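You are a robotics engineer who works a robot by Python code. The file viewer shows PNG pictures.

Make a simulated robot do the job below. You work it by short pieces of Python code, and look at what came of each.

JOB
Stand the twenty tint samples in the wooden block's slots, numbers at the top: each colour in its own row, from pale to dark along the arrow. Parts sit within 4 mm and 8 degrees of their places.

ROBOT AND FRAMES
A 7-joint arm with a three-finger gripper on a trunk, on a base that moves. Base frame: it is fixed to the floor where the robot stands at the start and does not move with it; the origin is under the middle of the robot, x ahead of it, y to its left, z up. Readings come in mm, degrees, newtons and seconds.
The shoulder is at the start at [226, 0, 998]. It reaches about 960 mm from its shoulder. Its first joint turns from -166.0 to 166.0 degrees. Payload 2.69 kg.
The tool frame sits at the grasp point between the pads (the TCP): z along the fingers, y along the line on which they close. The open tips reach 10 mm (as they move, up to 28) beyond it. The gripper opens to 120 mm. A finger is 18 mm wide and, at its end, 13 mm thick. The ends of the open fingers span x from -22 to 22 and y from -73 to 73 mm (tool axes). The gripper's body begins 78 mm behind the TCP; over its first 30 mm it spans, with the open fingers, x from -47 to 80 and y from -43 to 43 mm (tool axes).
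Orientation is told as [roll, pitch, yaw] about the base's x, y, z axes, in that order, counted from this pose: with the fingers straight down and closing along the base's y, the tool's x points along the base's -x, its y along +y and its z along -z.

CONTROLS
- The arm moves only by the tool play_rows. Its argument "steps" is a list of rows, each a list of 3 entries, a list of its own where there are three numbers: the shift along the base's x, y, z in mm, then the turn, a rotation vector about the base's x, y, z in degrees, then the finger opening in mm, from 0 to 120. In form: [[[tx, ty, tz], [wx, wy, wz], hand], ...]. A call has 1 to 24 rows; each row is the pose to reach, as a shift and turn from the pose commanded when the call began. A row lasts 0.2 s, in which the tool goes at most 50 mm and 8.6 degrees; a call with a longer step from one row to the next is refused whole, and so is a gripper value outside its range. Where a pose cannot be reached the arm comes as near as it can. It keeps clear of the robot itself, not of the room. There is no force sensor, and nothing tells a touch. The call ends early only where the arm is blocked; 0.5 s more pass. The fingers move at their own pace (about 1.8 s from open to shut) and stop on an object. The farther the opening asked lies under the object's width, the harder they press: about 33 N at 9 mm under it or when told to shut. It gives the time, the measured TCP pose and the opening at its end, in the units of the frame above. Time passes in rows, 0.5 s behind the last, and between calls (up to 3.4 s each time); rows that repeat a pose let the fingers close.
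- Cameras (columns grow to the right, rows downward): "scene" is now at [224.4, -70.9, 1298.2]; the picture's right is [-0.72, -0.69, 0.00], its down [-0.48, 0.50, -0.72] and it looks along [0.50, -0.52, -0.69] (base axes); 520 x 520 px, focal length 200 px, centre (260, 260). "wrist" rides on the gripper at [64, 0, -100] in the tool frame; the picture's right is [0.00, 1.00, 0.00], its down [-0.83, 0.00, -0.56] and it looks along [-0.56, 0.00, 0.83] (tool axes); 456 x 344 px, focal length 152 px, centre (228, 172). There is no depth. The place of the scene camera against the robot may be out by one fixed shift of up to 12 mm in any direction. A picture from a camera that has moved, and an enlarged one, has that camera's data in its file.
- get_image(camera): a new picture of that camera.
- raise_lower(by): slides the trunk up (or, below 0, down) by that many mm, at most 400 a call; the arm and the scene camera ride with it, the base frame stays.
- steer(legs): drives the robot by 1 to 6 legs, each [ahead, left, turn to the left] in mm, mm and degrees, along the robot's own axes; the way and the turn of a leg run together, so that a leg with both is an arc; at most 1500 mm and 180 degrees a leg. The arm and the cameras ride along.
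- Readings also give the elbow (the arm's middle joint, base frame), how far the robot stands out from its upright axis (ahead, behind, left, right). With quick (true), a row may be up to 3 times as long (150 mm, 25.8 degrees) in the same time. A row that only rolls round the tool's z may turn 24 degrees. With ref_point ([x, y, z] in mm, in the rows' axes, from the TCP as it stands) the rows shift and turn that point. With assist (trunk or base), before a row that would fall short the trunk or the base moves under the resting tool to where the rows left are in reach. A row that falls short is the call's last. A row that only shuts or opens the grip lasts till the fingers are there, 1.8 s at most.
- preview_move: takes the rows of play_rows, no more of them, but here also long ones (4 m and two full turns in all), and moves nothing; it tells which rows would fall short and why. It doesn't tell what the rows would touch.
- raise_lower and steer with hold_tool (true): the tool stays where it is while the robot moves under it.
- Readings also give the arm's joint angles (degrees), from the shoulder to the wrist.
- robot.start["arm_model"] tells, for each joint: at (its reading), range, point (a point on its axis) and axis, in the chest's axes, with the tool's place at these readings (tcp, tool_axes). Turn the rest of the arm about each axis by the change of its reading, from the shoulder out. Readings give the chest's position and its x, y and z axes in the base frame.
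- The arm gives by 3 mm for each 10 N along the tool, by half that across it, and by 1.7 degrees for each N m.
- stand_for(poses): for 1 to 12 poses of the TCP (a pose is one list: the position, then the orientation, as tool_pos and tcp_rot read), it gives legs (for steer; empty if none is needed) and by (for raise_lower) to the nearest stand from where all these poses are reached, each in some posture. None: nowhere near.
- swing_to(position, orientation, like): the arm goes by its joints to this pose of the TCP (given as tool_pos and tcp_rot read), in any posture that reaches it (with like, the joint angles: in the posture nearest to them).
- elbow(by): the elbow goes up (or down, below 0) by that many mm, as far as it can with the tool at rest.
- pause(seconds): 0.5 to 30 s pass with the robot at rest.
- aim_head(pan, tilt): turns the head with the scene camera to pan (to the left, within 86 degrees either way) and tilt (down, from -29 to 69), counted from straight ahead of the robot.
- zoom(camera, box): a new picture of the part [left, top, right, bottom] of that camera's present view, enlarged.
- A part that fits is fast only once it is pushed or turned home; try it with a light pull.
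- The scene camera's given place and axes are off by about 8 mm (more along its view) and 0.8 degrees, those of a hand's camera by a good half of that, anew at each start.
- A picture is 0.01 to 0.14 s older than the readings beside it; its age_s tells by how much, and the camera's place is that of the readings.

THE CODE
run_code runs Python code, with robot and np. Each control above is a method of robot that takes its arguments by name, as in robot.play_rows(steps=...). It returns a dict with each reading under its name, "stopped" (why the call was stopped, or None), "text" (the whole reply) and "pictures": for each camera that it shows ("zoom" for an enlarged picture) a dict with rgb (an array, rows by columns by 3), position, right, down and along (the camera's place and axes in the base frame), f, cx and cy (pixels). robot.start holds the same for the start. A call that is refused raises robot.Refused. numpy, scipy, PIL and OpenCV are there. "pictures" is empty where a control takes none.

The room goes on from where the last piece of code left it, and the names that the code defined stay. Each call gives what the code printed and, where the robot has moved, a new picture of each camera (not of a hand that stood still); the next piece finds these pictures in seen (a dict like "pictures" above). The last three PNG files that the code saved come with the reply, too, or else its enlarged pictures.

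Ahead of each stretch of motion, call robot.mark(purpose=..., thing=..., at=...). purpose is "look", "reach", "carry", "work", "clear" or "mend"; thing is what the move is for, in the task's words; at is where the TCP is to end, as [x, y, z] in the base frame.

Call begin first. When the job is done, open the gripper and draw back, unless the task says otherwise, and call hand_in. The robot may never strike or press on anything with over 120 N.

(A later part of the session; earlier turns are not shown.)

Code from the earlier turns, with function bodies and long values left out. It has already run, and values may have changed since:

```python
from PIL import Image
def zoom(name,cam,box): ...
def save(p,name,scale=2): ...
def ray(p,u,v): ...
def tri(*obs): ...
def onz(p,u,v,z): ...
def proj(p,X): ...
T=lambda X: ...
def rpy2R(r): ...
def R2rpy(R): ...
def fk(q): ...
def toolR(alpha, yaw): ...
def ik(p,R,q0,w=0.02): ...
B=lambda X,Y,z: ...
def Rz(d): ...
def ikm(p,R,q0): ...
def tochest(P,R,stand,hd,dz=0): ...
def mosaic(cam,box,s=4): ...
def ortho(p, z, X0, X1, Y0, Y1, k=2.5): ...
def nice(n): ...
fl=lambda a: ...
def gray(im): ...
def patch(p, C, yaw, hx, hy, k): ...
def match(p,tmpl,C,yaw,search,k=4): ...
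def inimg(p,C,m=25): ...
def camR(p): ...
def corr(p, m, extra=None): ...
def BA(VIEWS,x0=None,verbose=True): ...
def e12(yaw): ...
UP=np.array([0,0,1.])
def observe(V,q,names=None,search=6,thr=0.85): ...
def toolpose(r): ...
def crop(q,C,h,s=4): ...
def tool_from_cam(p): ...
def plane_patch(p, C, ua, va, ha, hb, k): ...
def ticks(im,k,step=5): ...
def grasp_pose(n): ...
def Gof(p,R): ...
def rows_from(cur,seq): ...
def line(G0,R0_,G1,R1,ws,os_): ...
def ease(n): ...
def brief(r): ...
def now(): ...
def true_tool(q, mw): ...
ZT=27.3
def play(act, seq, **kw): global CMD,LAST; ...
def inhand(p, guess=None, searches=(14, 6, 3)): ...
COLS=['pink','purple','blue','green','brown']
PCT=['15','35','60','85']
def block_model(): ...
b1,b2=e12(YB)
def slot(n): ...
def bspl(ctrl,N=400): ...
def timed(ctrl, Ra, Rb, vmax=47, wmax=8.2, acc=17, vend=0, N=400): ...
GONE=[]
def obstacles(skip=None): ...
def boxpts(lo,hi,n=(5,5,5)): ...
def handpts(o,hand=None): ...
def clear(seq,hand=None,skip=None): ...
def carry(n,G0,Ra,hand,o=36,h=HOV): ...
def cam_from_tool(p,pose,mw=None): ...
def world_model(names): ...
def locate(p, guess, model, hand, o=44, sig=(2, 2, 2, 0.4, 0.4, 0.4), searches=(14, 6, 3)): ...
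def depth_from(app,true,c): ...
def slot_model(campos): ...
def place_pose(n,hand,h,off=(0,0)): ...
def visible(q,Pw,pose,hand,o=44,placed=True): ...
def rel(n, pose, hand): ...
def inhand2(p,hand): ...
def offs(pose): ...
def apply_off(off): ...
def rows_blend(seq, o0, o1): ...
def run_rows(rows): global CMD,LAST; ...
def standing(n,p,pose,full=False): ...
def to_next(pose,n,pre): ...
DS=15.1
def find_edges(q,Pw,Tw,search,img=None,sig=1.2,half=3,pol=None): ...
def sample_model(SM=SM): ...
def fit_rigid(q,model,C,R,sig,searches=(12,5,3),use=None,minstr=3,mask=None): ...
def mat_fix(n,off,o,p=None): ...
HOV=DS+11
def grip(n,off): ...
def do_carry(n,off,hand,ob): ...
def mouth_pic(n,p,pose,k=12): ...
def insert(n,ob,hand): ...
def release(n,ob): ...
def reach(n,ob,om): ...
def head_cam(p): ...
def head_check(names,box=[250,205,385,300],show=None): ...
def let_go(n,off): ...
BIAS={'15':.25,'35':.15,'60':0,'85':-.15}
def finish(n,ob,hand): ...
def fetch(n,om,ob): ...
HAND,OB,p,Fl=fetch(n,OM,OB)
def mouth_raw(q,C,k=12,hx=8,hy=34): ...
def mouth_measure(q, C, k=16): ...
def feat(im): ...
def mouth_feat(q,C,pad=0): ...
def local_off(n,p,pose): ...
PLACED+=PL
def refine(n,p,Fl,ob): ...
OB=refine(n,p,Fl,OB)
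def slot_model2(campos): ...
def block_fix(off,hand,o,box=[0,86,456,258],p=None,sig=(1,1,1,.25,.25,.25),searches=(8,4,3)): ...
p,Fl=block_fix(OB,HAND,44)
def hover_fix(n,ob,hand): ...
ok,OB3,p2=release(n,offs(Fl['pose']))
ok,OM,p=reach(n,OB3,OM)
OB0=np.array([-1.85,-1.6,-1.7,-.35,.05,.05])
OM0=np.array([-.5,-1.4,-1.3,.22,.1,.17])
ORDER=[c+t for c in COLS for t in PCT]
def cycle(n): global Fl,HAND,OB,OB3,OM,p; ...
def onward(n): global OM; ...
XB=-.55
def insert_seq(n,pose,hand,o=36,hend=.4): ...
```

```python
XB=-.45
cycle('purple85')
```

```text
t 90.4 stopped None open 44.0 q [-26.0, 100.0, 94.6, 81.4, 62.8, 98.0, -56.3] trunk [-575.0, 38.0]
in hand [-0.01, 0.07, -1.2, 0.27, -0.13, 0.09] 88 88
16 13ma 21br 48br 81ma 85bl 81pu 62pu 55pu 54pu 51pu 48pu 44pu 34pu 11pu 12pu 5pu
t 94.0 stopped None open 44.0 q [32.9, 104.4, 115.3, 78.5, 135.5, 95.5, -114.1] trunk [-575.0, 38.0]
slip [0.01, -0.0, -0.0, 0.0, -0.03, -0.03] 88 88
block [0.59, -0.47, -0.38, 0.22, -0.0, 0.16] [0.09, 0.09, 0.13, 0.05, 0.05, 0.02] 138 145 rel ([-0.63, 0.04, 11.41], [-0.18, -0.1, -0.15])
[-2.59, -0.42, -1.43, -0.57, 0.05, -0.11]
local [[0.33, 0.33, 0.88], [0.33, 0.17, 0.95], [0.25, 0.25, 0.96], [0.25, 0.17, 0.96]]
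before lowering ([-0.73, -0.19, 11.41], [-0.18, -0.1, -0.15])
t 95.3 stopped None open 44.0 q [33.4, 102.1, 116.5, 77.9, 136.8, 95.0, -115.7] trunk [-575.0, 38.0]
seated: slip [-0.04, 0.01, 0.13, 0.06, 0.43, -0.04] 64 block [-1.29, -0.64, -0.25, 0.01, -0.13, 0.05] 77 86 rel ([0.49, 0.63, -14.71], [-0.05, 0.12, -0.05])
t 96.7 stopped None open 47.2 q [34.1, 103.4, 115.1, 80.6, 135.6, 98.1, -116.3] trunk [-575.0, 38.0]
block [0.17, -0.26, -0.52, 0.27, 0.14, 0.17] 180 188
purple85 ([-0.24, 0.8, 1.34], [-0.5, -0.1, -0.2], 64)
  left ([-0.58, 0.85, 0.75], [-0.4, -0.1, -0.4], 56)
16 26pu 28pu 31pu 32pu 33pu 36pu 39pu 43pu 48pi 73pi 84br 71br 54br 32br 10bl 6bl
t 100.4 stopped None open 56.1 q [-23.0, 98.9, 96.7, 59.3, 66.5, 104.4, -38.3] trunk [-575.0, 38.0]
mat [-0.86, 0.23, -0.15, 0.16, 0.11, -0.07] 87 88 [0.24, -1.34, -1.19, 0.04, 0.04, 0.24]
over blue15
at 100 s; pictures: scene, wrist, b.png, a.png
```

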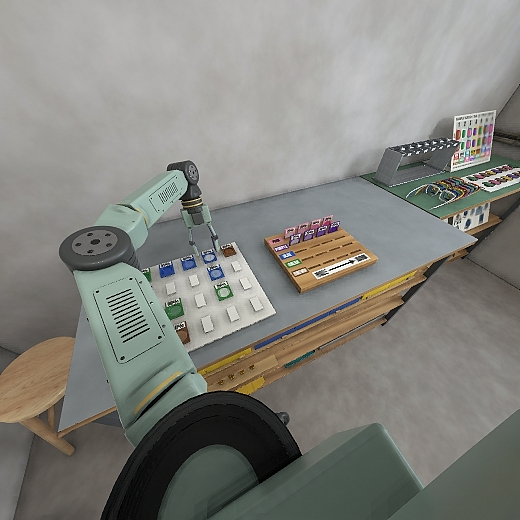

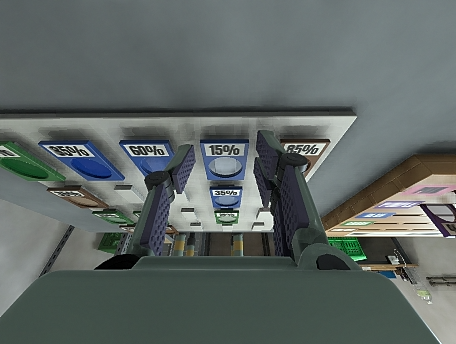

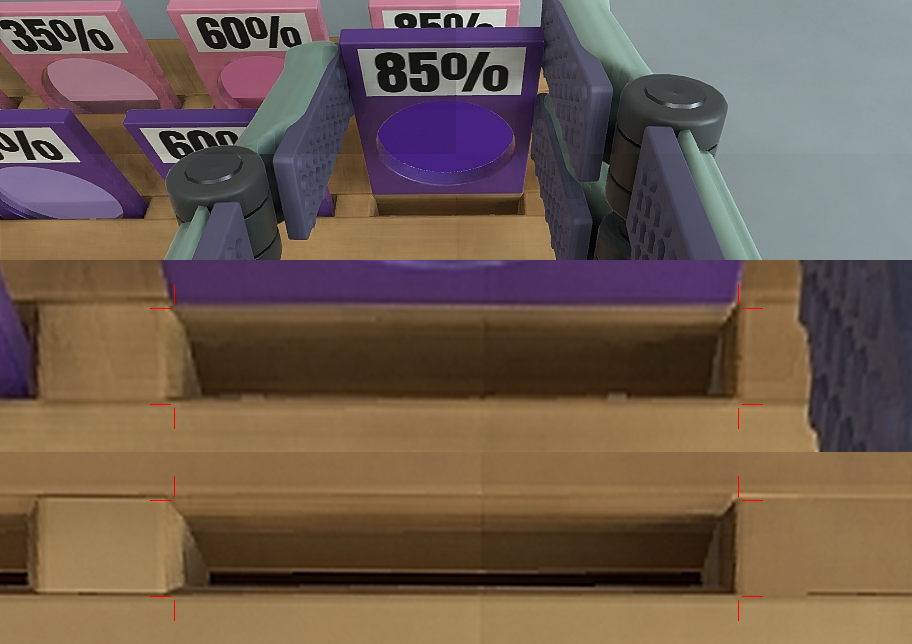

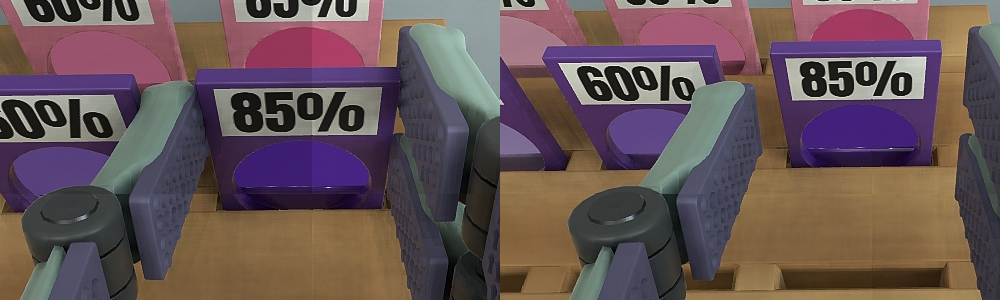

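```python
qh=head_check(PLACED)
c=crop(qh,slot('purple35')+20*UP-20*b2,200,2);Image.fromarray(c['rgb'][150:650]).save('c.png')
cycle('blue15')
```

```text
head fit [-0.09, 0.67, 1.36, -0.0, 0.06, -0.02] 340 340
pink15 label off [-2.7, 0.9, -0.6] 63
pink35 label off [-0.6, 1.0, -0.6] 64
pink60 label off [-0.5, 1.3, -0.6] 64
pink85 label off [-0.1, 1.1, -0.7] 63
purple15 label off [0.1, 1.0, -0.5] 64
purple35 label off [0.2, 0.7, -0.5] 64
purple60 label off [-0.2, 1.1, -0.7] 64
purple85 label off [0.3, 1.3, -0.6] 64
t 102.1 stopped None open 43.7 q [-23.1, 98.6, 97.1, 60.0, 66.6, 104.3, -38.8] trunk [-575.0, 38.0]
in hand [-0.18, 0.26, -0.72, 0.23, -0.5, -0.62] 88 88
16 13ma 18br 42br 68bl 84bl 99br 107br 106bl 96bl 82pu 63pu 51pu 46pu 36pu 22bl 11bl
t 105.7 stopped None open 43.7 q [9.0, 108.8, 108.6, 119.0, 137.4, 108.0, -127.0] trunk [-575.0, 38.0]
slip [-0.03, 0.01, -0.07, 0.07, -0.04, -0.03] 88 88
block [-0.77, 0.78, 0.98, 0.01, -0.21, 0.13] [0.04, 0.05, 0.07, 0.03, 0.04, 0.01] 175 182 rel ([0.87, -0.61, 9.91], [-0.05, 0.16, -0.06])
[-1.23, -1.68, -2.78, -0.36, 0.26, -0.08]
local [[0.08, 0.0, 0.9], [0.17, 0.17, 0.95], [0.5, -0.08, 0.93], [0.5, 0.0, 0.96]]
before lowering ([0.76, -0.63, 9.91], [-0.05, 0.16, -0.06])
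t 107.0 stopped None open 43.7 q [11.6, 109.8, 113.8, 118.5, 136.5, 106.2, -131.2] trunk [-575.0, 38.0]
seated: slip [-0.04, -0.01, 0.1, 0.07, 0.32, -0.01] 64 block [-0.11, -0.05, -0.76, -0.4, 0.15, 0.02] 175 187 rel ([-0.33, 0.57, -14.13], [0.43, -0.03, -0.02])
t 108.5 stopped None open 47.0 q [12.7, 110.4, 111.4, 121.0, 134.0, 109.8, -132.1] trunk [-575.0, 38.0]
block [-0.43, -0.74, -0.13, 0.06, -0.1, 0.01] 233 259
blue15 ([-0.54, 0.32, -0.2], [-0.2, 0.4, -0.1], 64)
15 27bl 30bl 34bl 36bl 38bl 47bl 65bl 84bl 91bl 96bl 81bl 61br 30br 10bl 6bl
t 111.9 stopped None open 56.1 q [-34.8, 99.3, 92.7, 84.7, 64.8, 100.6, -51.7] trunk [-575.0, 38.0]
mat [-0.56, -0.29, -0.01, 0.07, -0.03, 0.02] 88 88 [0.14, -0.86, -1.41, 0.16, 0.15, 0.15]
over blue35
at 112 s; pictures: scene, wrist, c.png, b.png, a.png
```

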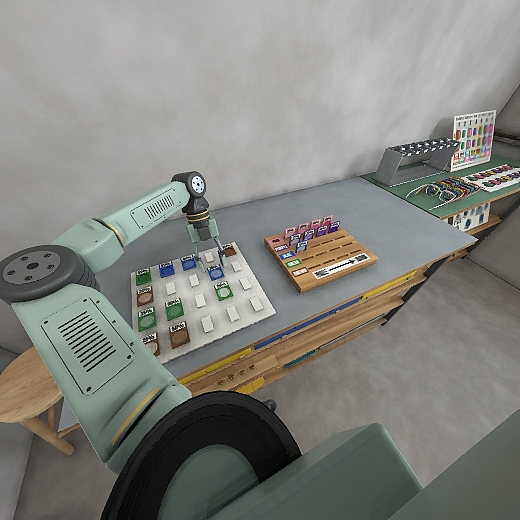

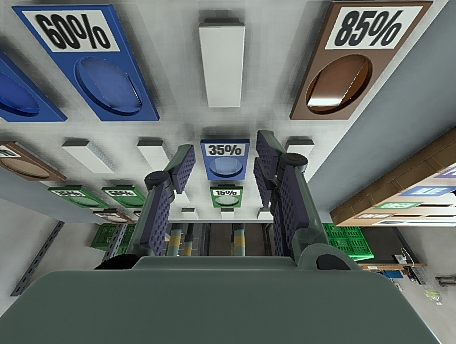

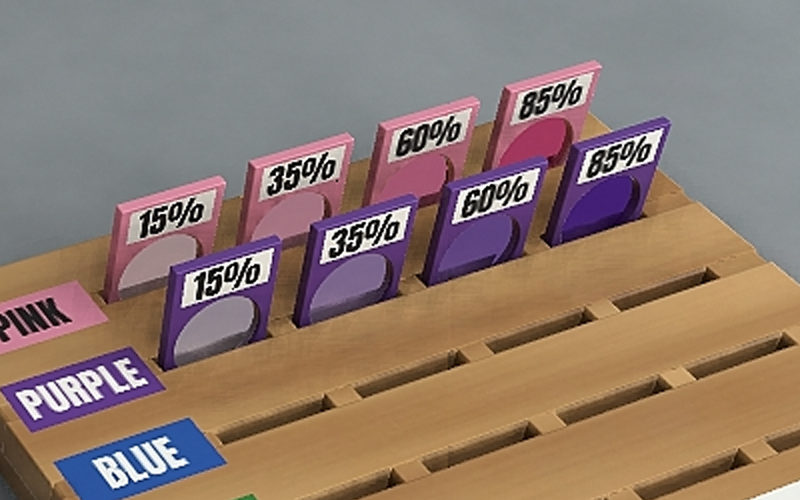

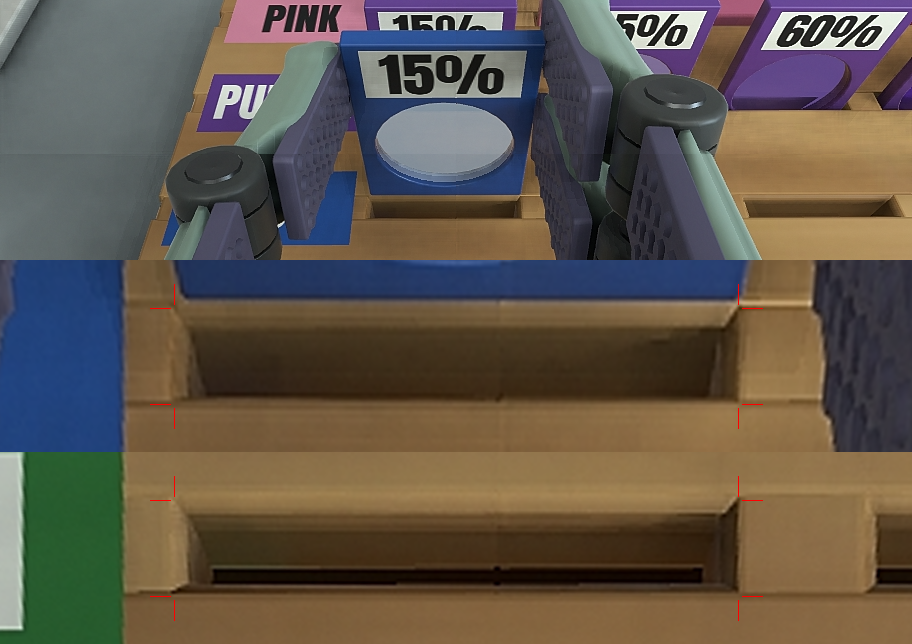

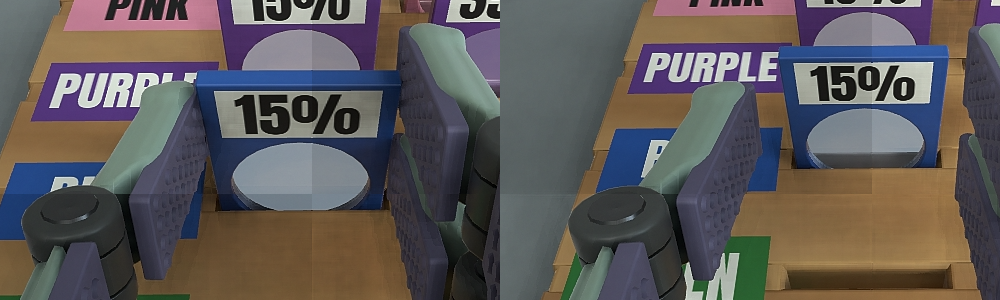

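```python
def do_carry(n,off,hand,ob):
    pose=apply_off(off);seq=carry(n,Gof(*pose),pose[1],hand,h=HOV);print(len(seq),clear(seq,hand,n))
    rows=rows_blend(seq,off,ob)
    Gs,Rs_=place_pose(n,hand,0)
    more=rows_blend([(Gs,Rs_,36),(Gs-27*Rs_[:,2]+4*UP,Rs_,47)],ob,ob)
    pv=robot.preview_move(steps=rows+more)['text']
    if 'every row is in reach' not in pv:print(pv);raise RuntimeError('not in reach')
    robot.mark(purpose='carry',thing=nice(n),at=fl(Gs-ZT*Rs_[:,2]))
    r=run_rows(rows);GONE.append(n);return r
cycle('blue35')
```

```text
t 113.5 stopped None open 43.7 q [-35.1, 98.9, 92.9, 85.6, 65.0, 100.1, -52.2] trunk [-575.0, 38.0]
in hand [0.55, 0.14, -0.57, -0.02, -0.2, -0.15] 88 88
16 13ma 25br 46br 70gr 88gr 107ma 105bl 96bl 77bl 57bl 48bl 44bl 34bl 12bl 12bl 4bl
t 117.1 stopped None open 43.7 q [18.6, 109.9, 112.5, 108.0, 133.8, 104.9, -126.0] trunk [-575.0, 38.0]
slip [-0.01, -0.01, -0.03, -0.02, -0.05, 0.01] 88 88
block [-1.12, -0.14, 0.42, -0.14, -0.07, 0.15] [0.04, 0.05, 0.03, 0.02, 0.02, 0.01] 188 195 rel ([0.99, 0.5, 10.53], [0.11, 0.06, -0.18])
[-0.89, -0.76, -2.22, -0.21, 0.12, -0.1]
local [[0.08, 0.0, 0.86], [0.17, 0.25, 0.93], [0.42, -0.08, 0.96], [0.42, 0.08, 0.95]]
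before lowering ([0.92, 0.43, 10.53], [0.11, 0.06, -0.18])
t 118.4 stopped None open 43.7 q [19.8, 107.4, 114.6, 107.2, 135.7, 105.3, -128.0] trunk [-575.0, 38.0]
seated: slip [-0.04, 0.01, 0.11, 0.06, 0.39, -0.03] 64 block [-0.31, -0.02, -0.61, -0.02, 0.04, -0.14] 182 194 rel ([-0.13, 0.2, -14.28], [0.03, -0.03, 0.14])
t 119.9 stopped None open 47.2 q [21.1, 108.1, 112.6, 109.3, 133.6, 108.8, -128.7] trunk [-575.0, 38.0]
block [0.91, 0.12, 0.8, 0.01, -0.03, 0.04] 213 227
blue35 ([-0.46, 0.02, -0.21], [-0.1, 0.4, -0.0], 64)
  left ([-0.48, 0.52, -0.29], [-0.2, 0.2, -0.1], 59)
16 26bl 28bl 29bl 29bl 31bl 35bl 54bl 82pu 93bl 92br 84br 72br 56bl 32bl 9bl 6bl
t 123.5 stopped None open 56.3 q [-30.0, 101.1, 100.3, 61.3, 64.5, 103.5, -31.9] trunk [-575.0, 38.0]
mat [-0.32, -0.11, 0.32, 0.12, -0.4, -0.0] 88 88 [0.03, -0.98, -1.9, 0.21, 0.52, 0.17]
over blue60
at 124 s; pictures: scene, wrist, b.png, a.png
```

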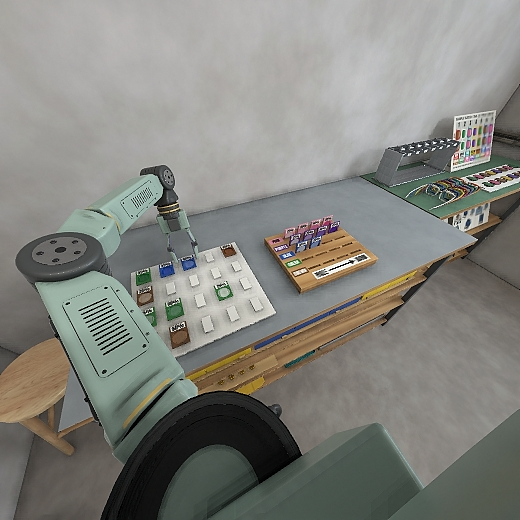

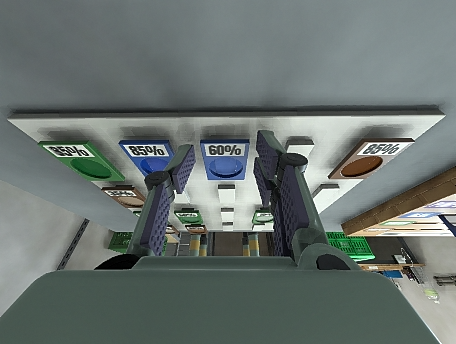

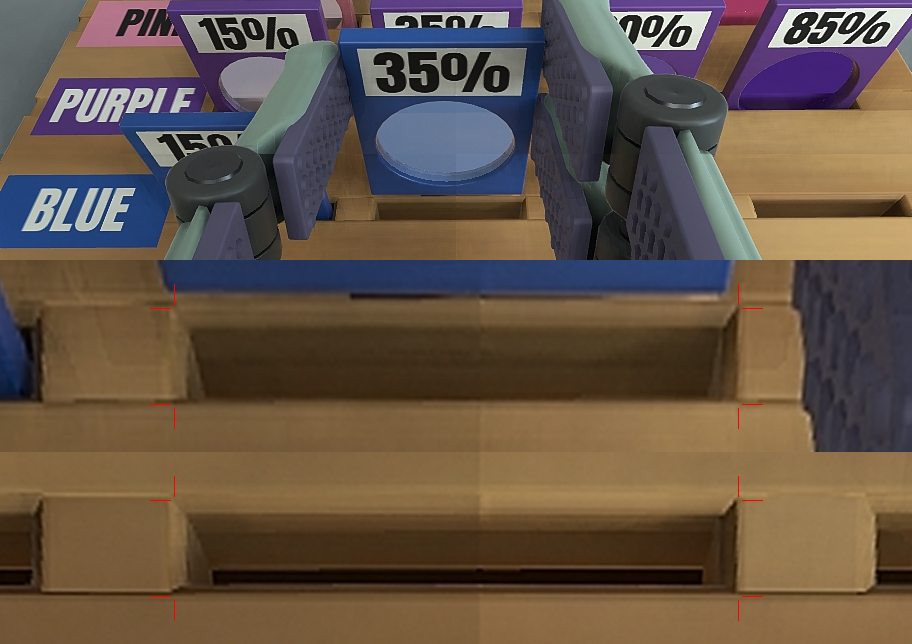

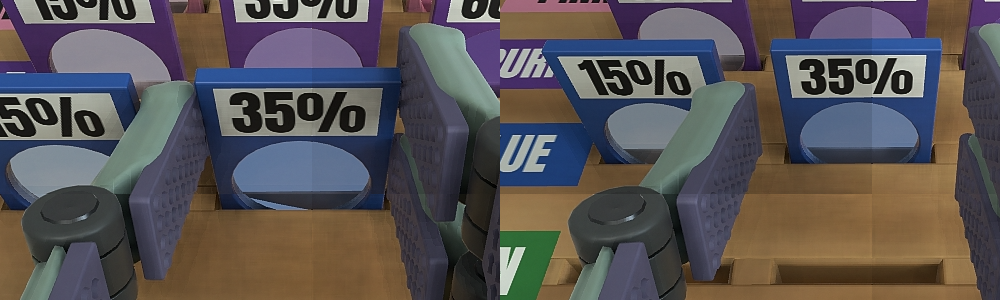

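```python
OB0[:3]=[-1.6,-.9,-2.0];OM0[:3]=[-.1,-1.0,-1.5]
cycle('blue60')
```

```text
t 125.0 stopped None open 44.0 q [-30.8, 101.1, 100.3, 63.4, 65.0, 102.3, -32.9] trunk [-575.0, 38.0]
in hand [-0.24, 0.12, -0.52, 0.03, 0.34, -0.05] 88 88
16 14ma 26bl 58ma 82br 88br 99br 108br 98bl 73pu 52pu 51bl 45bl 34bl 11bl 11bl 5bl
t 128.6 stopped None open 44.0 q [26.1, 105.9, 111.7, 95.8, 136.0, 104.9, -120.7] trunk [-575.0, 38.0]
slip [-0.03, 0.01, -0.03, 0.09, 0.0, -0.06] 88 88
block [-0.12, 0.34, -0.29, 0.03, -0.01, -0.14] [0.05, 0.06, 0.09, 0.03, 0.03, 0.01] 177 182 rel ([0.25, -0.21, 11.26], [0.03, 0.0, 0.23])
[-1.47, -1.24, -1.71, -0.38, 0.06, 0.19]
local [[0.0, -0.08, 0.87], [0.17, 0.17, 0.95], [0.25, -0.08, 0.95], [0.25, 0.0, 0.94]]
before lowering ([0.28, -0.21, 11.26], [0.03, 0.0, 0.23])
t 130.1 stopped None open 44.0 q [27.9, 106.0, 116.6, 95.6, 134.8, 102.2, -124.7] trunk [-575.0, 38.0]
seated: slip [-0.04, -0.01, 0.11, -0.02, 0.38, 0.02] 64 block [-0.39, -0.11, -0.46, -0.04, -0.14, 0.22] 162 163 rel ([-0.25, -0.03, -14.5], [-0.01, 0.15, -0.22])
t 131.6 stopped None open 47.2 q [29.0, 106.9, 114.8, 97.7, 133.1, 105.4, -125.3] trunk [-575.0, 38.0]
block [0.02, -0.19, 0.98, -0.11, -0.01, 0.09] 203 228
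blue60 ([-0.57, -0.02, -0.16], [-0.0, 0.2, -0.3], 64)
  left ([-0.49, 0.0, -0.27], [-0.1, 0.2, -0.1], 57)
17 26bl 27bl 29bl 28bl 31bl 36bl 48bl 78pu 94bl 95br 89br 84br 74bl 56bl 34bl 10bl 6bl
t 135.3 stopped None open 56.0 q [-35.6, 101.9, 101.6, 60.5, 65.4, 104.1, -24.7] trunk [-575.0, 38.0]
mat [-1.27, 0.43, -0.86, 0.03, -0.25, 0.1] 88 88 [1.1, -1.83, -0.76, 0.26, 0.34, 0.07]
over blue85
at 135 s; pictures: scene, wrist, b.png, a.png
```

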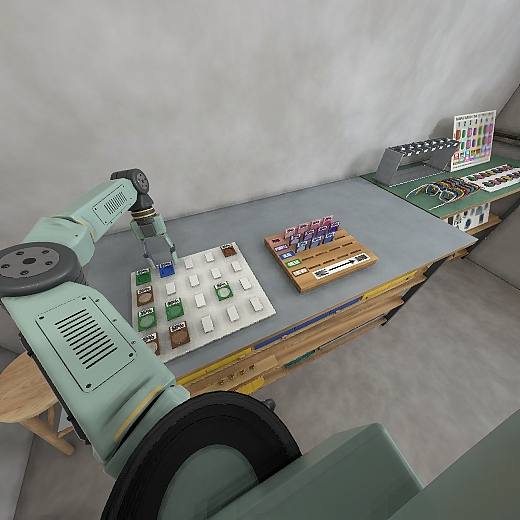

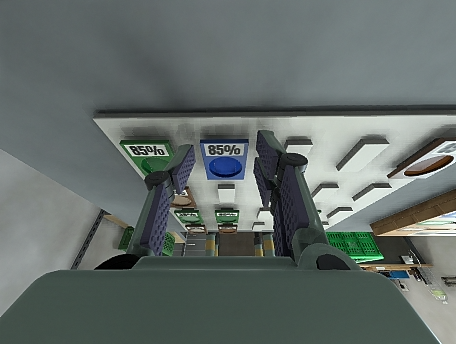

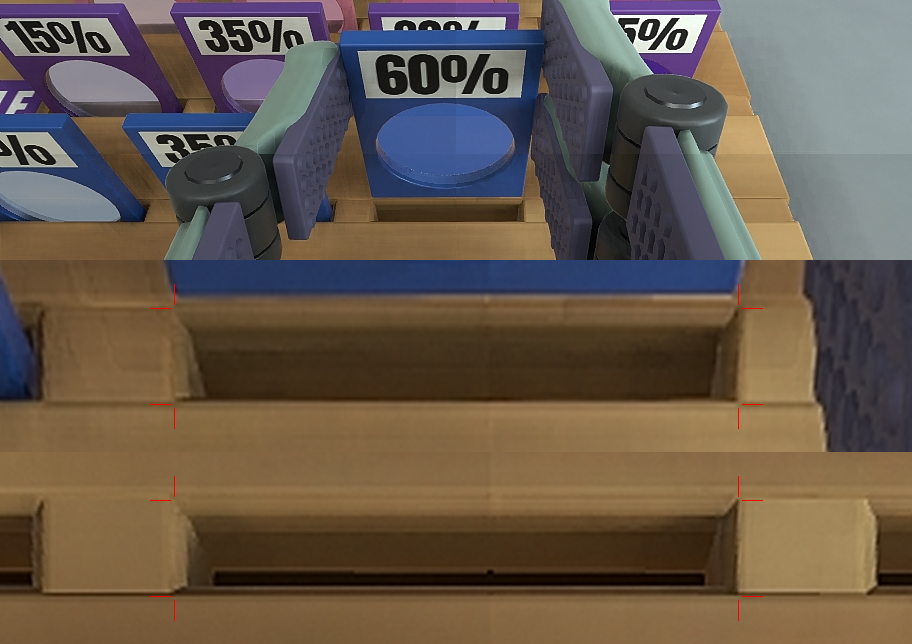

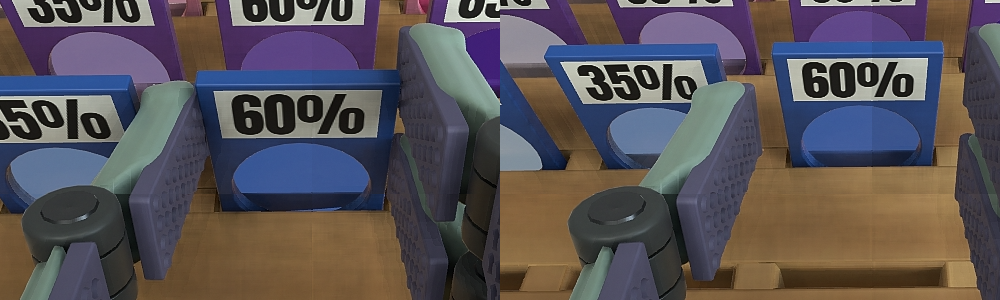

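```python
cycle('blue85')
```

```text
t 137.0 stopped None open 44.1 q [-36.5, 101.7, 101.7, 62.4, 65.6, 103.1, -25.6] trunk [-575.0, 38.0]
in hand [0.26, 0.26, -0.39, 0.29, -0.14, -0.61] 88 88
19 13ma 25gr 54ma 77ma 92ma 99br 101br 108br 108bl 94pu 62pu 51pu 51pu 48bl 42bl 31bl 9bl 11bl 4bl
t 141.3 stopped None open 44.1 q [34.0, 103.4, 112.6, 82.4, 136.2, 100.9, -116.6] trunk [-575.0, 38.0]
slip [-0.01, -0.01, -0.01, 0.04, 0.01, 0.02] 88 88
block [-0.16, -0.02, -0.37, 0.26, -0.1, 0.06] [0.07, 0.08, 0.12, 0.04, 0.04, 0.02] 137 147 rel ([0.13, -0.24, 11.35], [-0.3, 0.03, -0.02])
[-1.44, -0.88, -1.63, -0.61, 0.15, -0.01]
local [[0.25, 0.33, 0.89], [0.5, 0.17, 0.95], [0.33, 0.33, 0.95], [0.33, 0.17, 0.95]]
before lowering ([-0.03, -0.49, 11.35], [-0.3, 0.03, -0.02])
t 142.6 stopped None open 44.1 q [34.7, 101.1, 114.2, 81.7, 137.6, 100.6, -117.9] trunk [-575.0, 38.0]
seated: slip [-0.04, 0.01, 0.11, 0.03, 0.39, -0.02] 64 block [-0.75, 0.15, -0.35, -0.16, 0.22, 0.0] 77 84 rel ([0.46, -0.03, -14.49], [0.21, -0.16, -0.0])
t 144.3 stopped None open 47.3 q [35.8, 102.2, 112.8, 83.9, 136.3, 103.9, -118.5] trunk [-575.0, 38.0]
block [-0.13, -0.23, -0.23, 0.08, -0.01, 0.05] 174 192
blue85 ([-0.17, -0.12, 0.94], [-0.3, 0.1, -0.1], 64)
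  left ([-0.42, 0.29, 0.21], [-0.3, 0.3, -0.1], 57)
16 25bl 29bl 37bl 43bl 48bl 51bl 53bl 52bl 52bl 71bl 85bl 75gr 56gr 32gr 9gr 6gr
t 147.8 stopped None open 56.2 q [-43.4, 100.6, 90.5, 104.3, 62.3, 96.1, -62.0] trunk [-575.0, 38.0]
mat [0.65, -0.01, -0.79, 0.01, -0.04, 0.01] 88 88 [-0.71, -0.81, -0.72, 0.22, 0.14, 0.16]
over green15
at 148 s; pictures: scene, wrist, b.png, a.png
```

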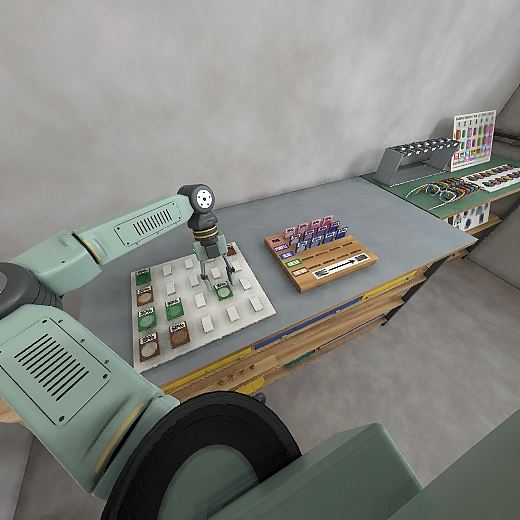

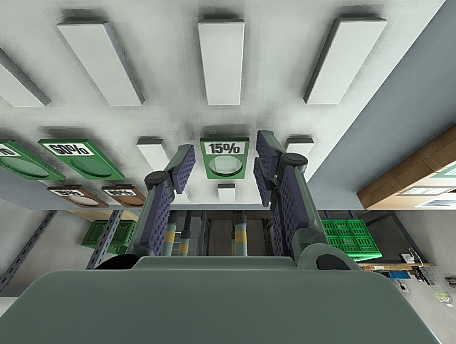

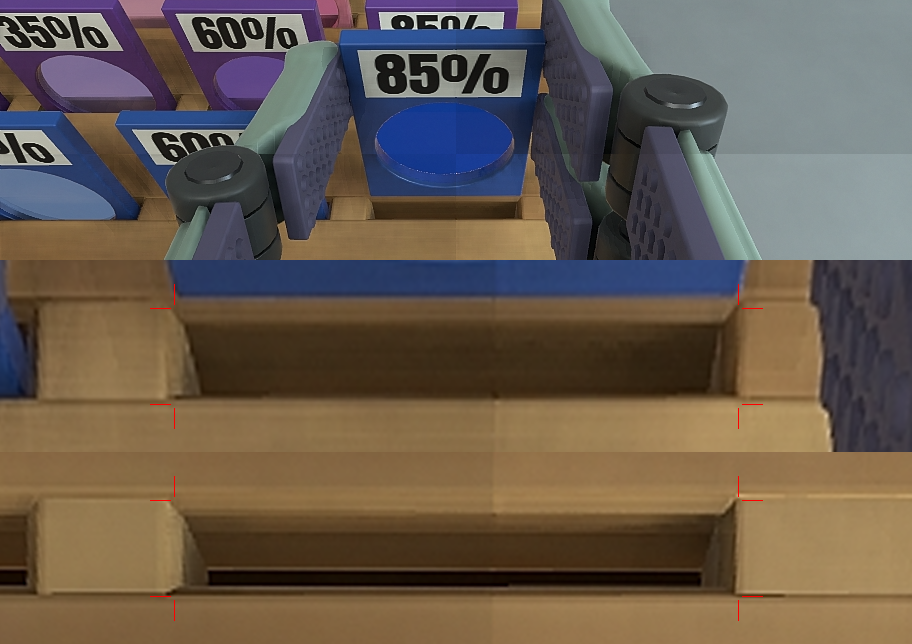

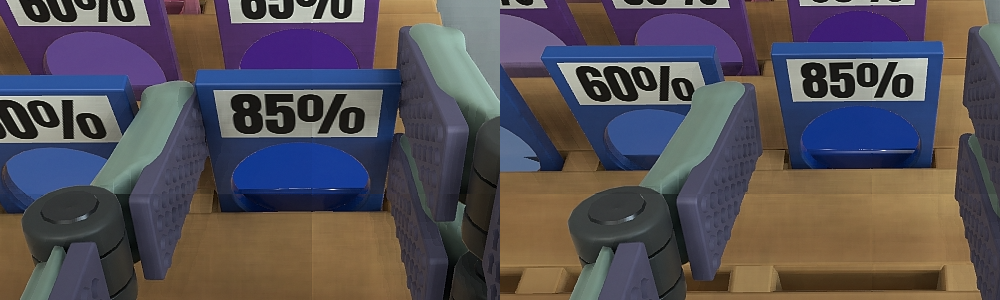

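```python
pose=apply_off(OM)
for m in('green15','brown15','brown35','brown85'):
    seq=carry(m,Gof(*pose),pose[1],HAND,h=HOV);rows=rows_blend(seq,OM,OB0)
    Gs,Rs_=place_pose(m,HAND,0)
    more=rows_blend([(Gs,Rs_,36),(Gs-27*Rs_[:,2]+4*UP,Rs_,47),(Gs-33*Rs_[:,2]+20*UP,Rs_,47)],OB0,OB0)
    pv=robot.preview_move(steps=rows+more);print(m,len(rows),pv['text'],{k:v for k,v in pv.items() if k not in('text','pictures')})
ch=np.array(LAST['chest position']);Rc=np.array(LAST['chest axes']).T
for m in('green15','brown15','brown35'):
    Gs,Rs_=place_pose(m,HAND,0)
    for back in(0,27):
        q_,e=ikm(Rc.T@(Gs-(ZT+back)*Rs_[:,2]-ch),Rc.T@Rs_,np.array([12.7,110.4,111.4,121.0,134.0,109.8,-132.1]));print(m,back,q_,round(e,2))
```

```text
green15 16 every row is in reach {'stopped': None, 'every row is in reach': ''}
brown15 16 every row is in reach {'stopped': None, 'every row is in reach': ''}
brown35 16 every row is in reach {'stopped': None, 'every row is in reach': ''}
brown85 16 every row is in reach {'stopped': None, 'every row is in reach': ''}
green15 0 [  17.2  111.8  115.7  121.2  131.5  109.5 -138. ] 0.01
green15 27 [  19.3  112.7  114.3  123.   128.2  112.3 -140. ] 0.01
brown15 0 [  21.8  112.   115.4  123.5  127.   113.8 -142.7] 0.01
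brown15 27 [  25.   114.3  115.2  124.8  122.   115.  -145.8] 0.01
brown35 0 [  28.9  111.   116.9  112.5  126.2  111.  -138.6] 0.01
brown35 27 [  31.5  112.8  116.6  113.7  122.4  112.7 -140.9] 0.01
at 148 s; pictures: scene, wrist
```

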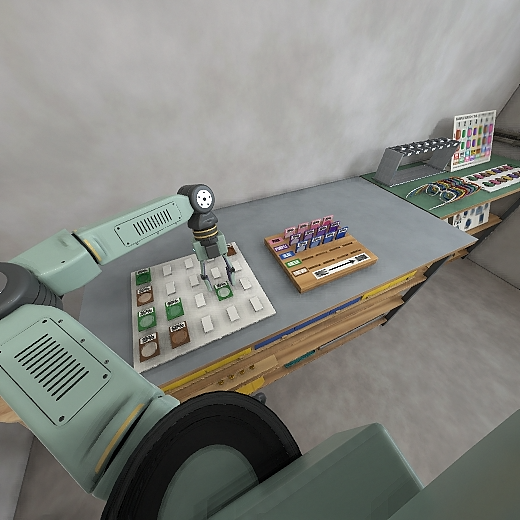

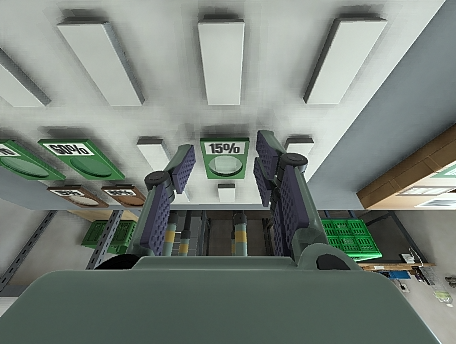

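```python
cycle('green15')
```

```text
t 149.1 stopped None open 43.7 q [-43.4, 100.1, 91.0, 104.6, 62.8, 95.4, -62.0] trunk [-575.0, 38.0]
in hand [-0.76, 0.3, -0.24, 0.34, 0.0, -0.76] 88 88
16 13ma 25ma 57ma 83ma 98ma 108ma 114ma 106bl 97bl 93bl 79bl 64bl 53bl 38bl 22bl 11bl
t 152.8 stopped None open 43.7 q [14.5, 113.2, 111.3, 122.3, 130.6, 110.5, -134.3] trunk [-575.0, 38.0]
slip [-0.03, -0.01, -0.04, 0.09, 0.01, 0.03] 88 88
block [-0.84, -0.11, -0.29, -0.13, -0.04, 0.0] [0.04, 0.04, 0.06, 0.03, 0.03, 0.01] 223 236 rel ([0.74, 0.44, 11.22], [0.09, 0.08, 0.09])
[-0.76, -0.79, -1.71, -0.22, 0.09, 0.05]
local [[0.0, 0.0, 0.88], [0.25, 0.17, 0.92], [0.42, 0.0, 0.96], [0.5, 0.08, 0.96]]
before lowering ([0.65, 0.38, 11.22], [0.09, 0.08, 0.09])
t 154.0 stopped None open 43.7 q [15.9, 110.5, 114.4, 121.8, 133.2, 111.0, -136.6] trunk [-575.0, 38.0]
seated: slip [-0.04, 0.0, 0.12, 0.01, 0.41, -0.01] 64 block [-0.16, -0.43, 0.47, 0.0, 0.12, 0.05] 225 244 rel ([-0.31, 0.57, -15.33], [0.03, -0.12, -0.05])
t 155.2 stopped None open 47.3 q [17.4, 110.8, 111.8, 123.7, 130.4, 114.5, -137.5] trunk [-575.0, 38.0]
block [0.26, 0.68, -0.27, 0.06, -0.09, 0.05] 255 282
green15 ([-0.47, 0.4, -0.21], [-0.1, 0.4, -0.1], 64)
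16 27gr 30gr 36gr 41gr 62gr 80bl 103bl 107ma 107ma 97gr 83gr 72gr 56gr 32br 10gr 6gr
t 158.8 stopped None open 55.8 q [-67.3, 102.2, 92.5, 102.3, 66.7, 101.0, -36.0] trunk [-575.0, 38.0]
mat [0.3, 0.16, 0.09, 0.21, 0.04, 0.01] 87 88 [-0.42, -0.98, -1.57, 0.01, 0.12, 0.16]
over green35
at 159 s; pictures: scene, wrist, b.png, a.png
```

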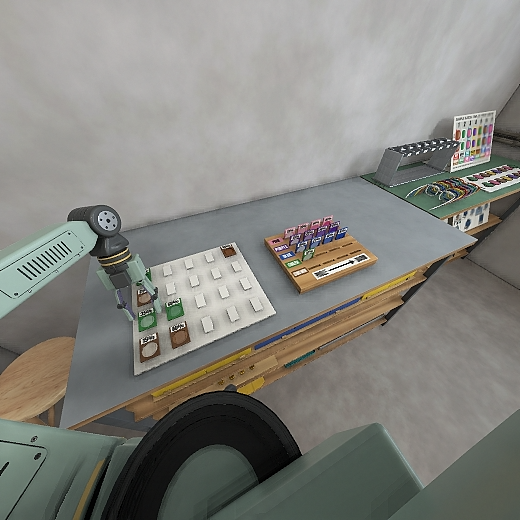

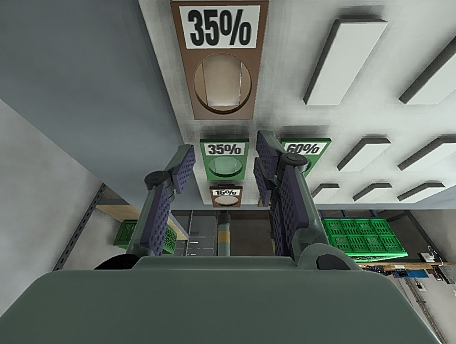

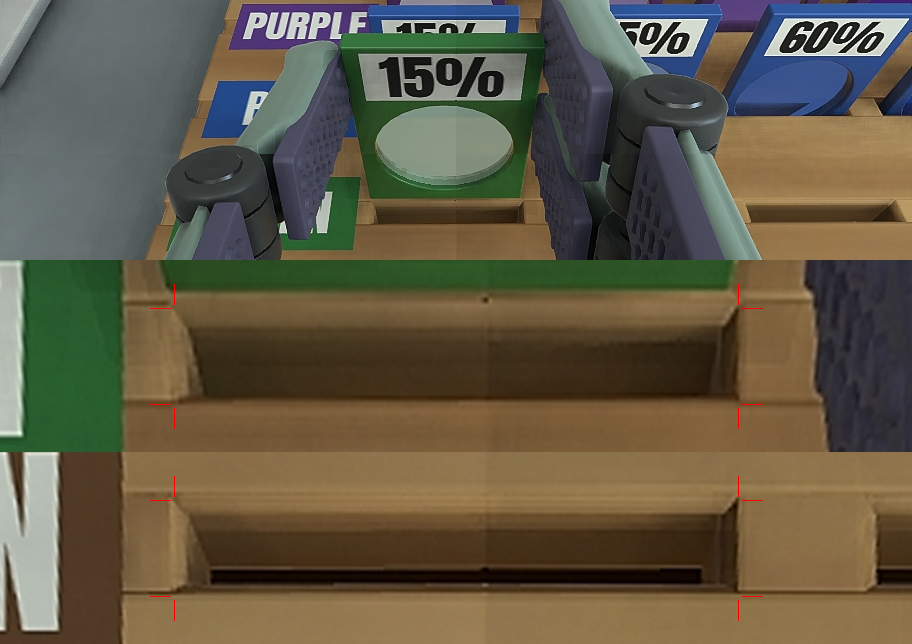

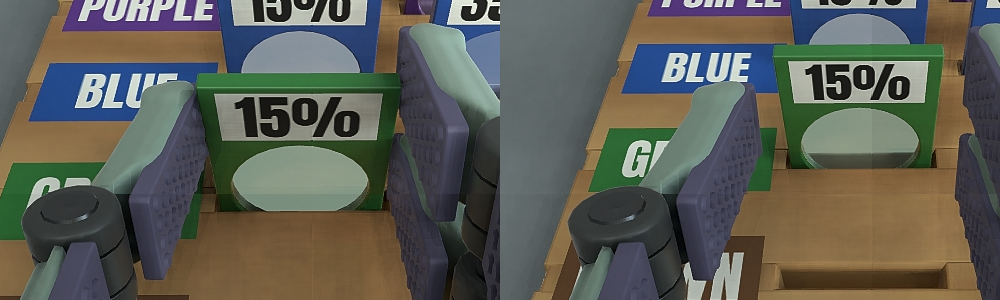

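```python
OB0[:3]=[-1.2,-.9,-1.9]
cycle('green35')
```

```text
t 160.7 stopped None open 43.7 q [-67.4, 102.0, 93.0, 102.9, 67.4, 100.4, -36.4] trunk [-575.0, 38.0]
in hand [-0.97, 0.24, -0.56, -0.01, 0.09, -0.45] 88 88
17 14ma 18gr 43gr 67gr 82gr 96gr 112ma 116ma 117ma 108bl 91gr 56gr 43gr 33gr 10gr 10gr 5gr
t 164.6 stopped None open 43.7 q [21.4, 109.5, 110.9, 111.2, 131.9, 110.3, -129.3] trunk [-575.0, 38.0]
slip [-0.07, 0.01, 0.09, 0.13, 0.42, -0.06] 85 88
block [-1.09, 0.4, 0.06, 0.04, -0.35, 0.22] [0.03, 0.05, 0.03, 0.02, 0.02, 0.01] 208 223 rel ([0.53, -0.25, 10.71], [-0.08, 0.75, -0.1])
[-0.12, -1.3, -1.96, -0.38, 0.4, -0.17]
local [[0.17, 0.08, 0.87], [0.17, 0.25, 0.95], [0.5, 0.08, 0.95], [0.58, 0.08, 0.97]]
before lowering ([0.38, -0.37, 10.71], [-0.08, 0.75, -0.1])
t 165.9 stopped None open 43.7 q [23.3, 107.6, 114.4, 110.5, 133.5, 110.7, -131.8] trunk [-575.0, 38.0]
seated: slip [0.02, -0.03, -0.02, -0.13, -0.11, 0.09] 64 block [0.06, -0.44, -0.34, -0.16, 0.39, -0.16] 189 214 rel ([-0.33, 0.73, -14.42], [0.27, -0.33, 0.16])
t 167.4 stopped None open 47.1 q [26.3, 111.1, 114.9, 112.1, 128.2, 111.6, -134.8] trunk [-575.0, 38.0]
block [0.26, 0.14, 0.14, 0.01, 0.01, 0.05] 215 226
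green35 ([-0.41, 0.48, -0.3], [-0.2, 0.4, 0.0], 64)
  left ([-0.49, 0.59, -0.37], [-0.2, 0.3, -0.2], 56)
16 27gr 31gr 36gr 40gr 43gr 50gr 78gr 91bl 107ma 105ma 97ma 75gr 57gr 33gr 10gr 6gr
t 171.1 stopped None open 56.2 q [-60.4, 100.3, 90.6, 104.9, 65.8, 100.6, -46.1] trunk [-575.0, 38.0]
mat [-1.1, 0.42, -0.31, 0.28, -0.19, 0.03] 86 88 [0.96, -1.62, -1.28, 0.01, 0.36, 0.14]
over green60
at 171 s; pictures: scene, wrist, b.png, a.png
```

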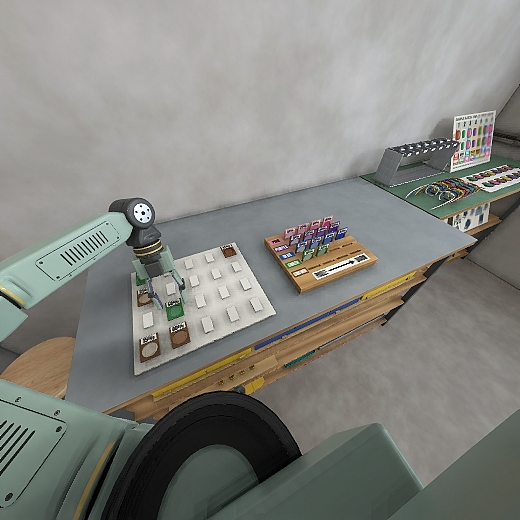

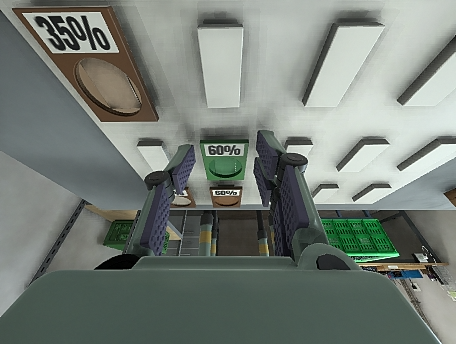

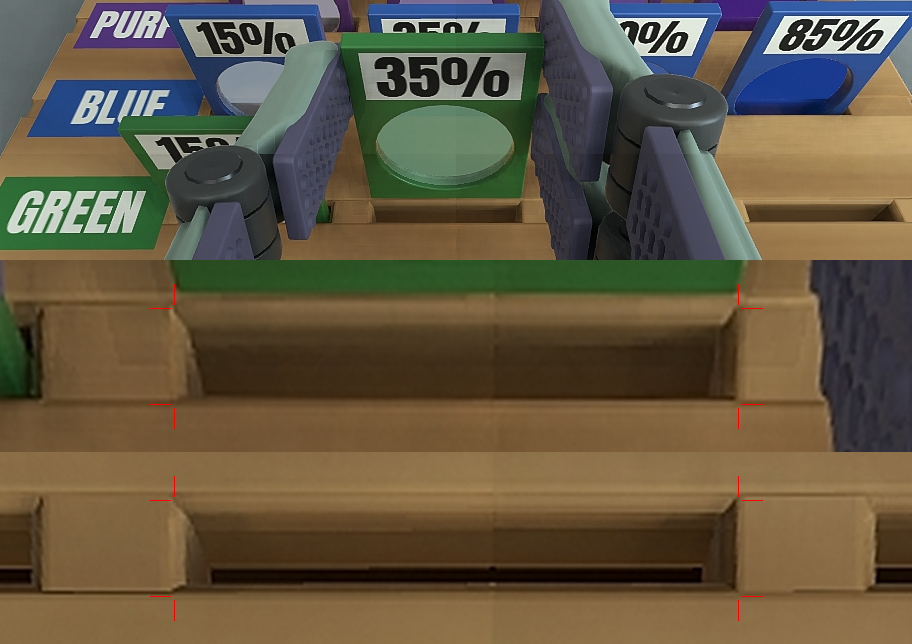

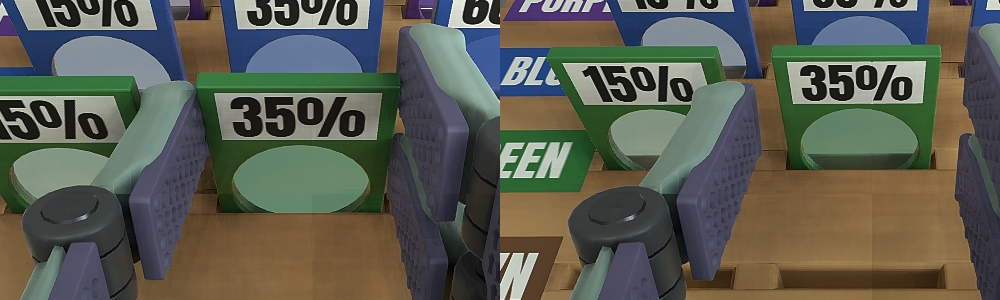

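```python
BIAS={'15':.1,'35':-.1,'60':-.1,'85':-.2}
cycle('green60')
```

```text
t 172.7 stopped None open 44.1 q [-60.9, 100.0, 91.1, 106.1, 66.4, 100.0, -46.6] trunk [-575.0, 38.0]
in hand [0.7, 0.12, -0.61, -0.15, 0.05, -0.01] 88 88
17 13ma 27ma 49br 71br 95ma 105ma 112ma 115ma 101bl 79gr 52gr 47gr 42gr 32gr 10gr 11gr 4gr
t 176.5 stopped None open 44.1 q [29.9, 107.6, 113.2, 98.6, 131.5, 108.0, -125.5] trunk [-575.0, 38.0]
slip [-0.01, 0.01, -0.03, 0.07, -0.05, -0.07] 88 88
block [0.42, -0.11, 1.01, 0.07, -0.11, -0.05] [0.03, 0.06, 0.08, 0.03, 0.02, 0.01] 197 203 rel ([-0.45, -0.04, 9.95], [-0.03, 0.03, 0.12])
[-1.62, -0.8, -2.91, -0.42, 0.16, 0.1]
local [[0.25, 0.08, 0.88], [0.33, 0.17, 0.9], [0.33, 0.0, 0.92], [0.42, 0.08, 0.96]]
before lowering ([-0.58, -0.13, 9.95], [-0.03, 0.03, 0.12])
t 177.7 stopped None open 44.1 q [30.6, 105.3, 114.9, 97.8, 132.9, 107.6, -126.9] trunk [-575.0, 38.0]
seated: slip [-0.04, -0.02, 0.16, -0.12, 0.49, 0.07] 64 block [-0.8, 0.26, -0.79, -0.12, -0.16, -0.2] 171 179 rel ([0.22, -0.11, -14.2], [0.07, 0.19, 0.2])
t 179.1 stopped None open 47.1 q [32.3, 107.0, 113.9, 99.5, 130.1, 110.1, -128.1] trunk [-575.0, 38.0]
block [-0.25, 0.06, -0.41, 0.08, -0.01, 0.04] 203 203
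green60 ([-0.24, -0.15, 0.13], [-0.2, 0.2, 0.1], 64)
  left ([-0.51, 0.39, -0.07], [-0.2, 0.3, -0.1], 57)
19 25gr 26gr 26gr 25gr 29gr 35gr 46bl 75bl 92bl 106br 98br 94br 97br 90ma 70gr 53gr 32gr 10gr 6gr
t 183.3 stopped None open 55.8 q [-40.4, 101.6, 102.7, 57.6, 67.5, 104.6, -17.1] trunk [-575.0, 38.0]
mat [0.38, 0.22, -0.46, 0.14, 0.02, -0.11] 86 88 [-0.5, -0.99, -1.03, 0.08, 0.11, 0.28]
over green85
at 183 s; pictures: scene, wrist, b.png, a.png
```

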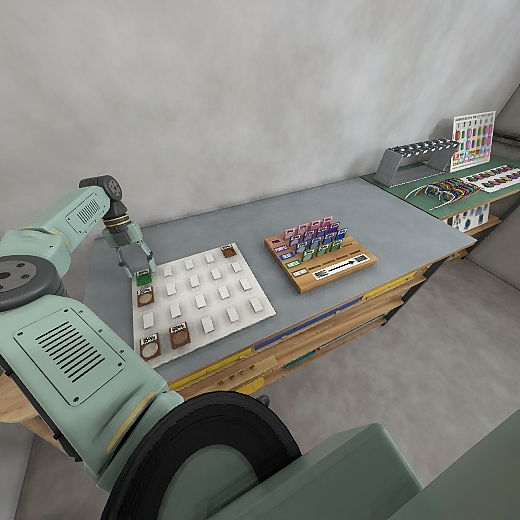

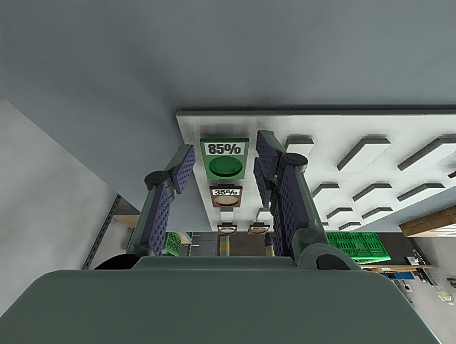

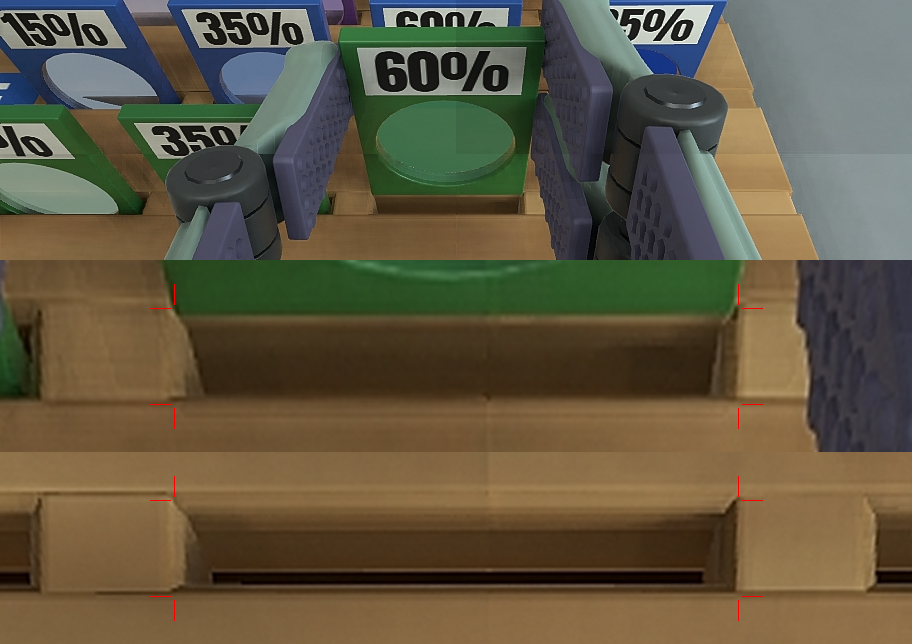

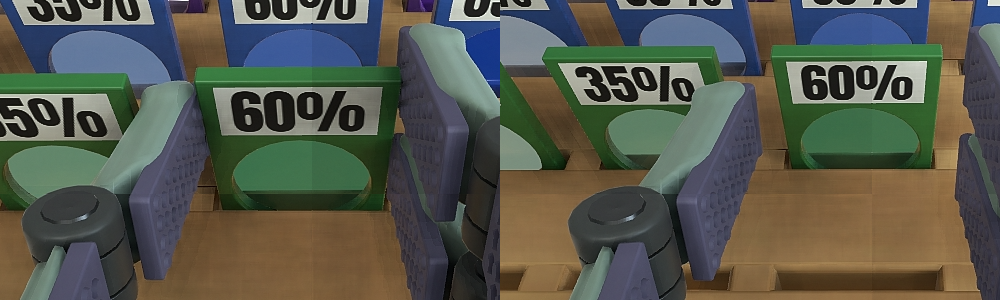

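```python
cycle('green85')
```

```text
t 184.6 stopped None open 44.0 q [-40.3, 101.2, 103.0, 57.6, 67.7, 104.5, -17.1] trunk [-575.0, 38.0]
in hand [-0.84, 0.24, -0.76, 0.04, -0.3, -0.45] 88 88
20 14ma 27br 45br 66br 91ma 101ma 108ma 113ma 115ma 116bl 97bl 68bl 49bl 48bl 48bl 42gr 31gr 9gr 10gr 5gr
t 189.1 stopped None open 44.0 q [37.3, 105.9, 114.4, 85.7, 131.5, 104.2, -120.7] trunk [-575.0, 38.0]
slip [-0.04, -0.01, -0.04, -0.02, -0.02, -0.01] 88 88
block [-0.03, -0.77, -0.46, 0.11, -0.14, 0.2] [0.05, 0.07, 0.09, 0.03, 0.02, 0.01] 169 195 rel ([-0.24, 0.52, 11.38], [-0.14, 0.08, -0.21])
[-1.17, -0.12, -1.44, -0.46, 0.19, -0.15]
local [[0.25, 0.25, 0.89], [0.33, 0.25, 0.97], [0.42, 0.33, 0.97], [0.42, 0.17, 0.98]]
before lowering ([-0.4, 0.27, 11.38], [-0.14, 0.08, -0.21])
t 190.3 stopped None open 44.0 q [38.5, 103.2, 115.9, 83.9, 132.6, 104.2, -122.0] trunk [-575.0, 38.0]
seated: slip [-0.02, 0.01, 0.12, -0.02, 0.36, 0.02] 64 block [-0.2, 0.37, -0.24, -0.11, 0.1, -0.51] 115 130 rel ([-0.09, -0.29, -14.64], [0.14, -0.06, 0.51])
t 191.8 stopped None open 47.3 q [39.5, 104.4, 114.4, 86.3, 131.4, 106.9, -122.6] trunk [-575.0, 38.0]
block [0.26, -0.95, 0.08, 0.01, -0.14, 0.55] 190 214
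green85 ([-0.78, -0.12, 0.59], [-0.3, -0.5, 0.3], 64)
  left ([-0.28, -0.12, 0.29], [-0.3, 0.2, 0.1], 57)
19 27gr 32gr 41gr 49gr 54gr 59gr 61gr 68gr 84bl 98bl 106ma 104ma 96br 78br 68br 53br 32br 10br 6br
t 196.1 stopped None open 56.0 q [-78.4, 102.4, 89.7, 118.5, 65.6, 99.4, -41.1] trunk [-575.0, 38.0]
mat [0.68, 0.01, 0.69, 0.07, -0.46, 0.16] 83 88 [-0.57, -0.91, -2.39, 0.28, 0.56, 0.01]
over brown15
at 196 s; pictures: scene, wrist, b.png, a.png
```

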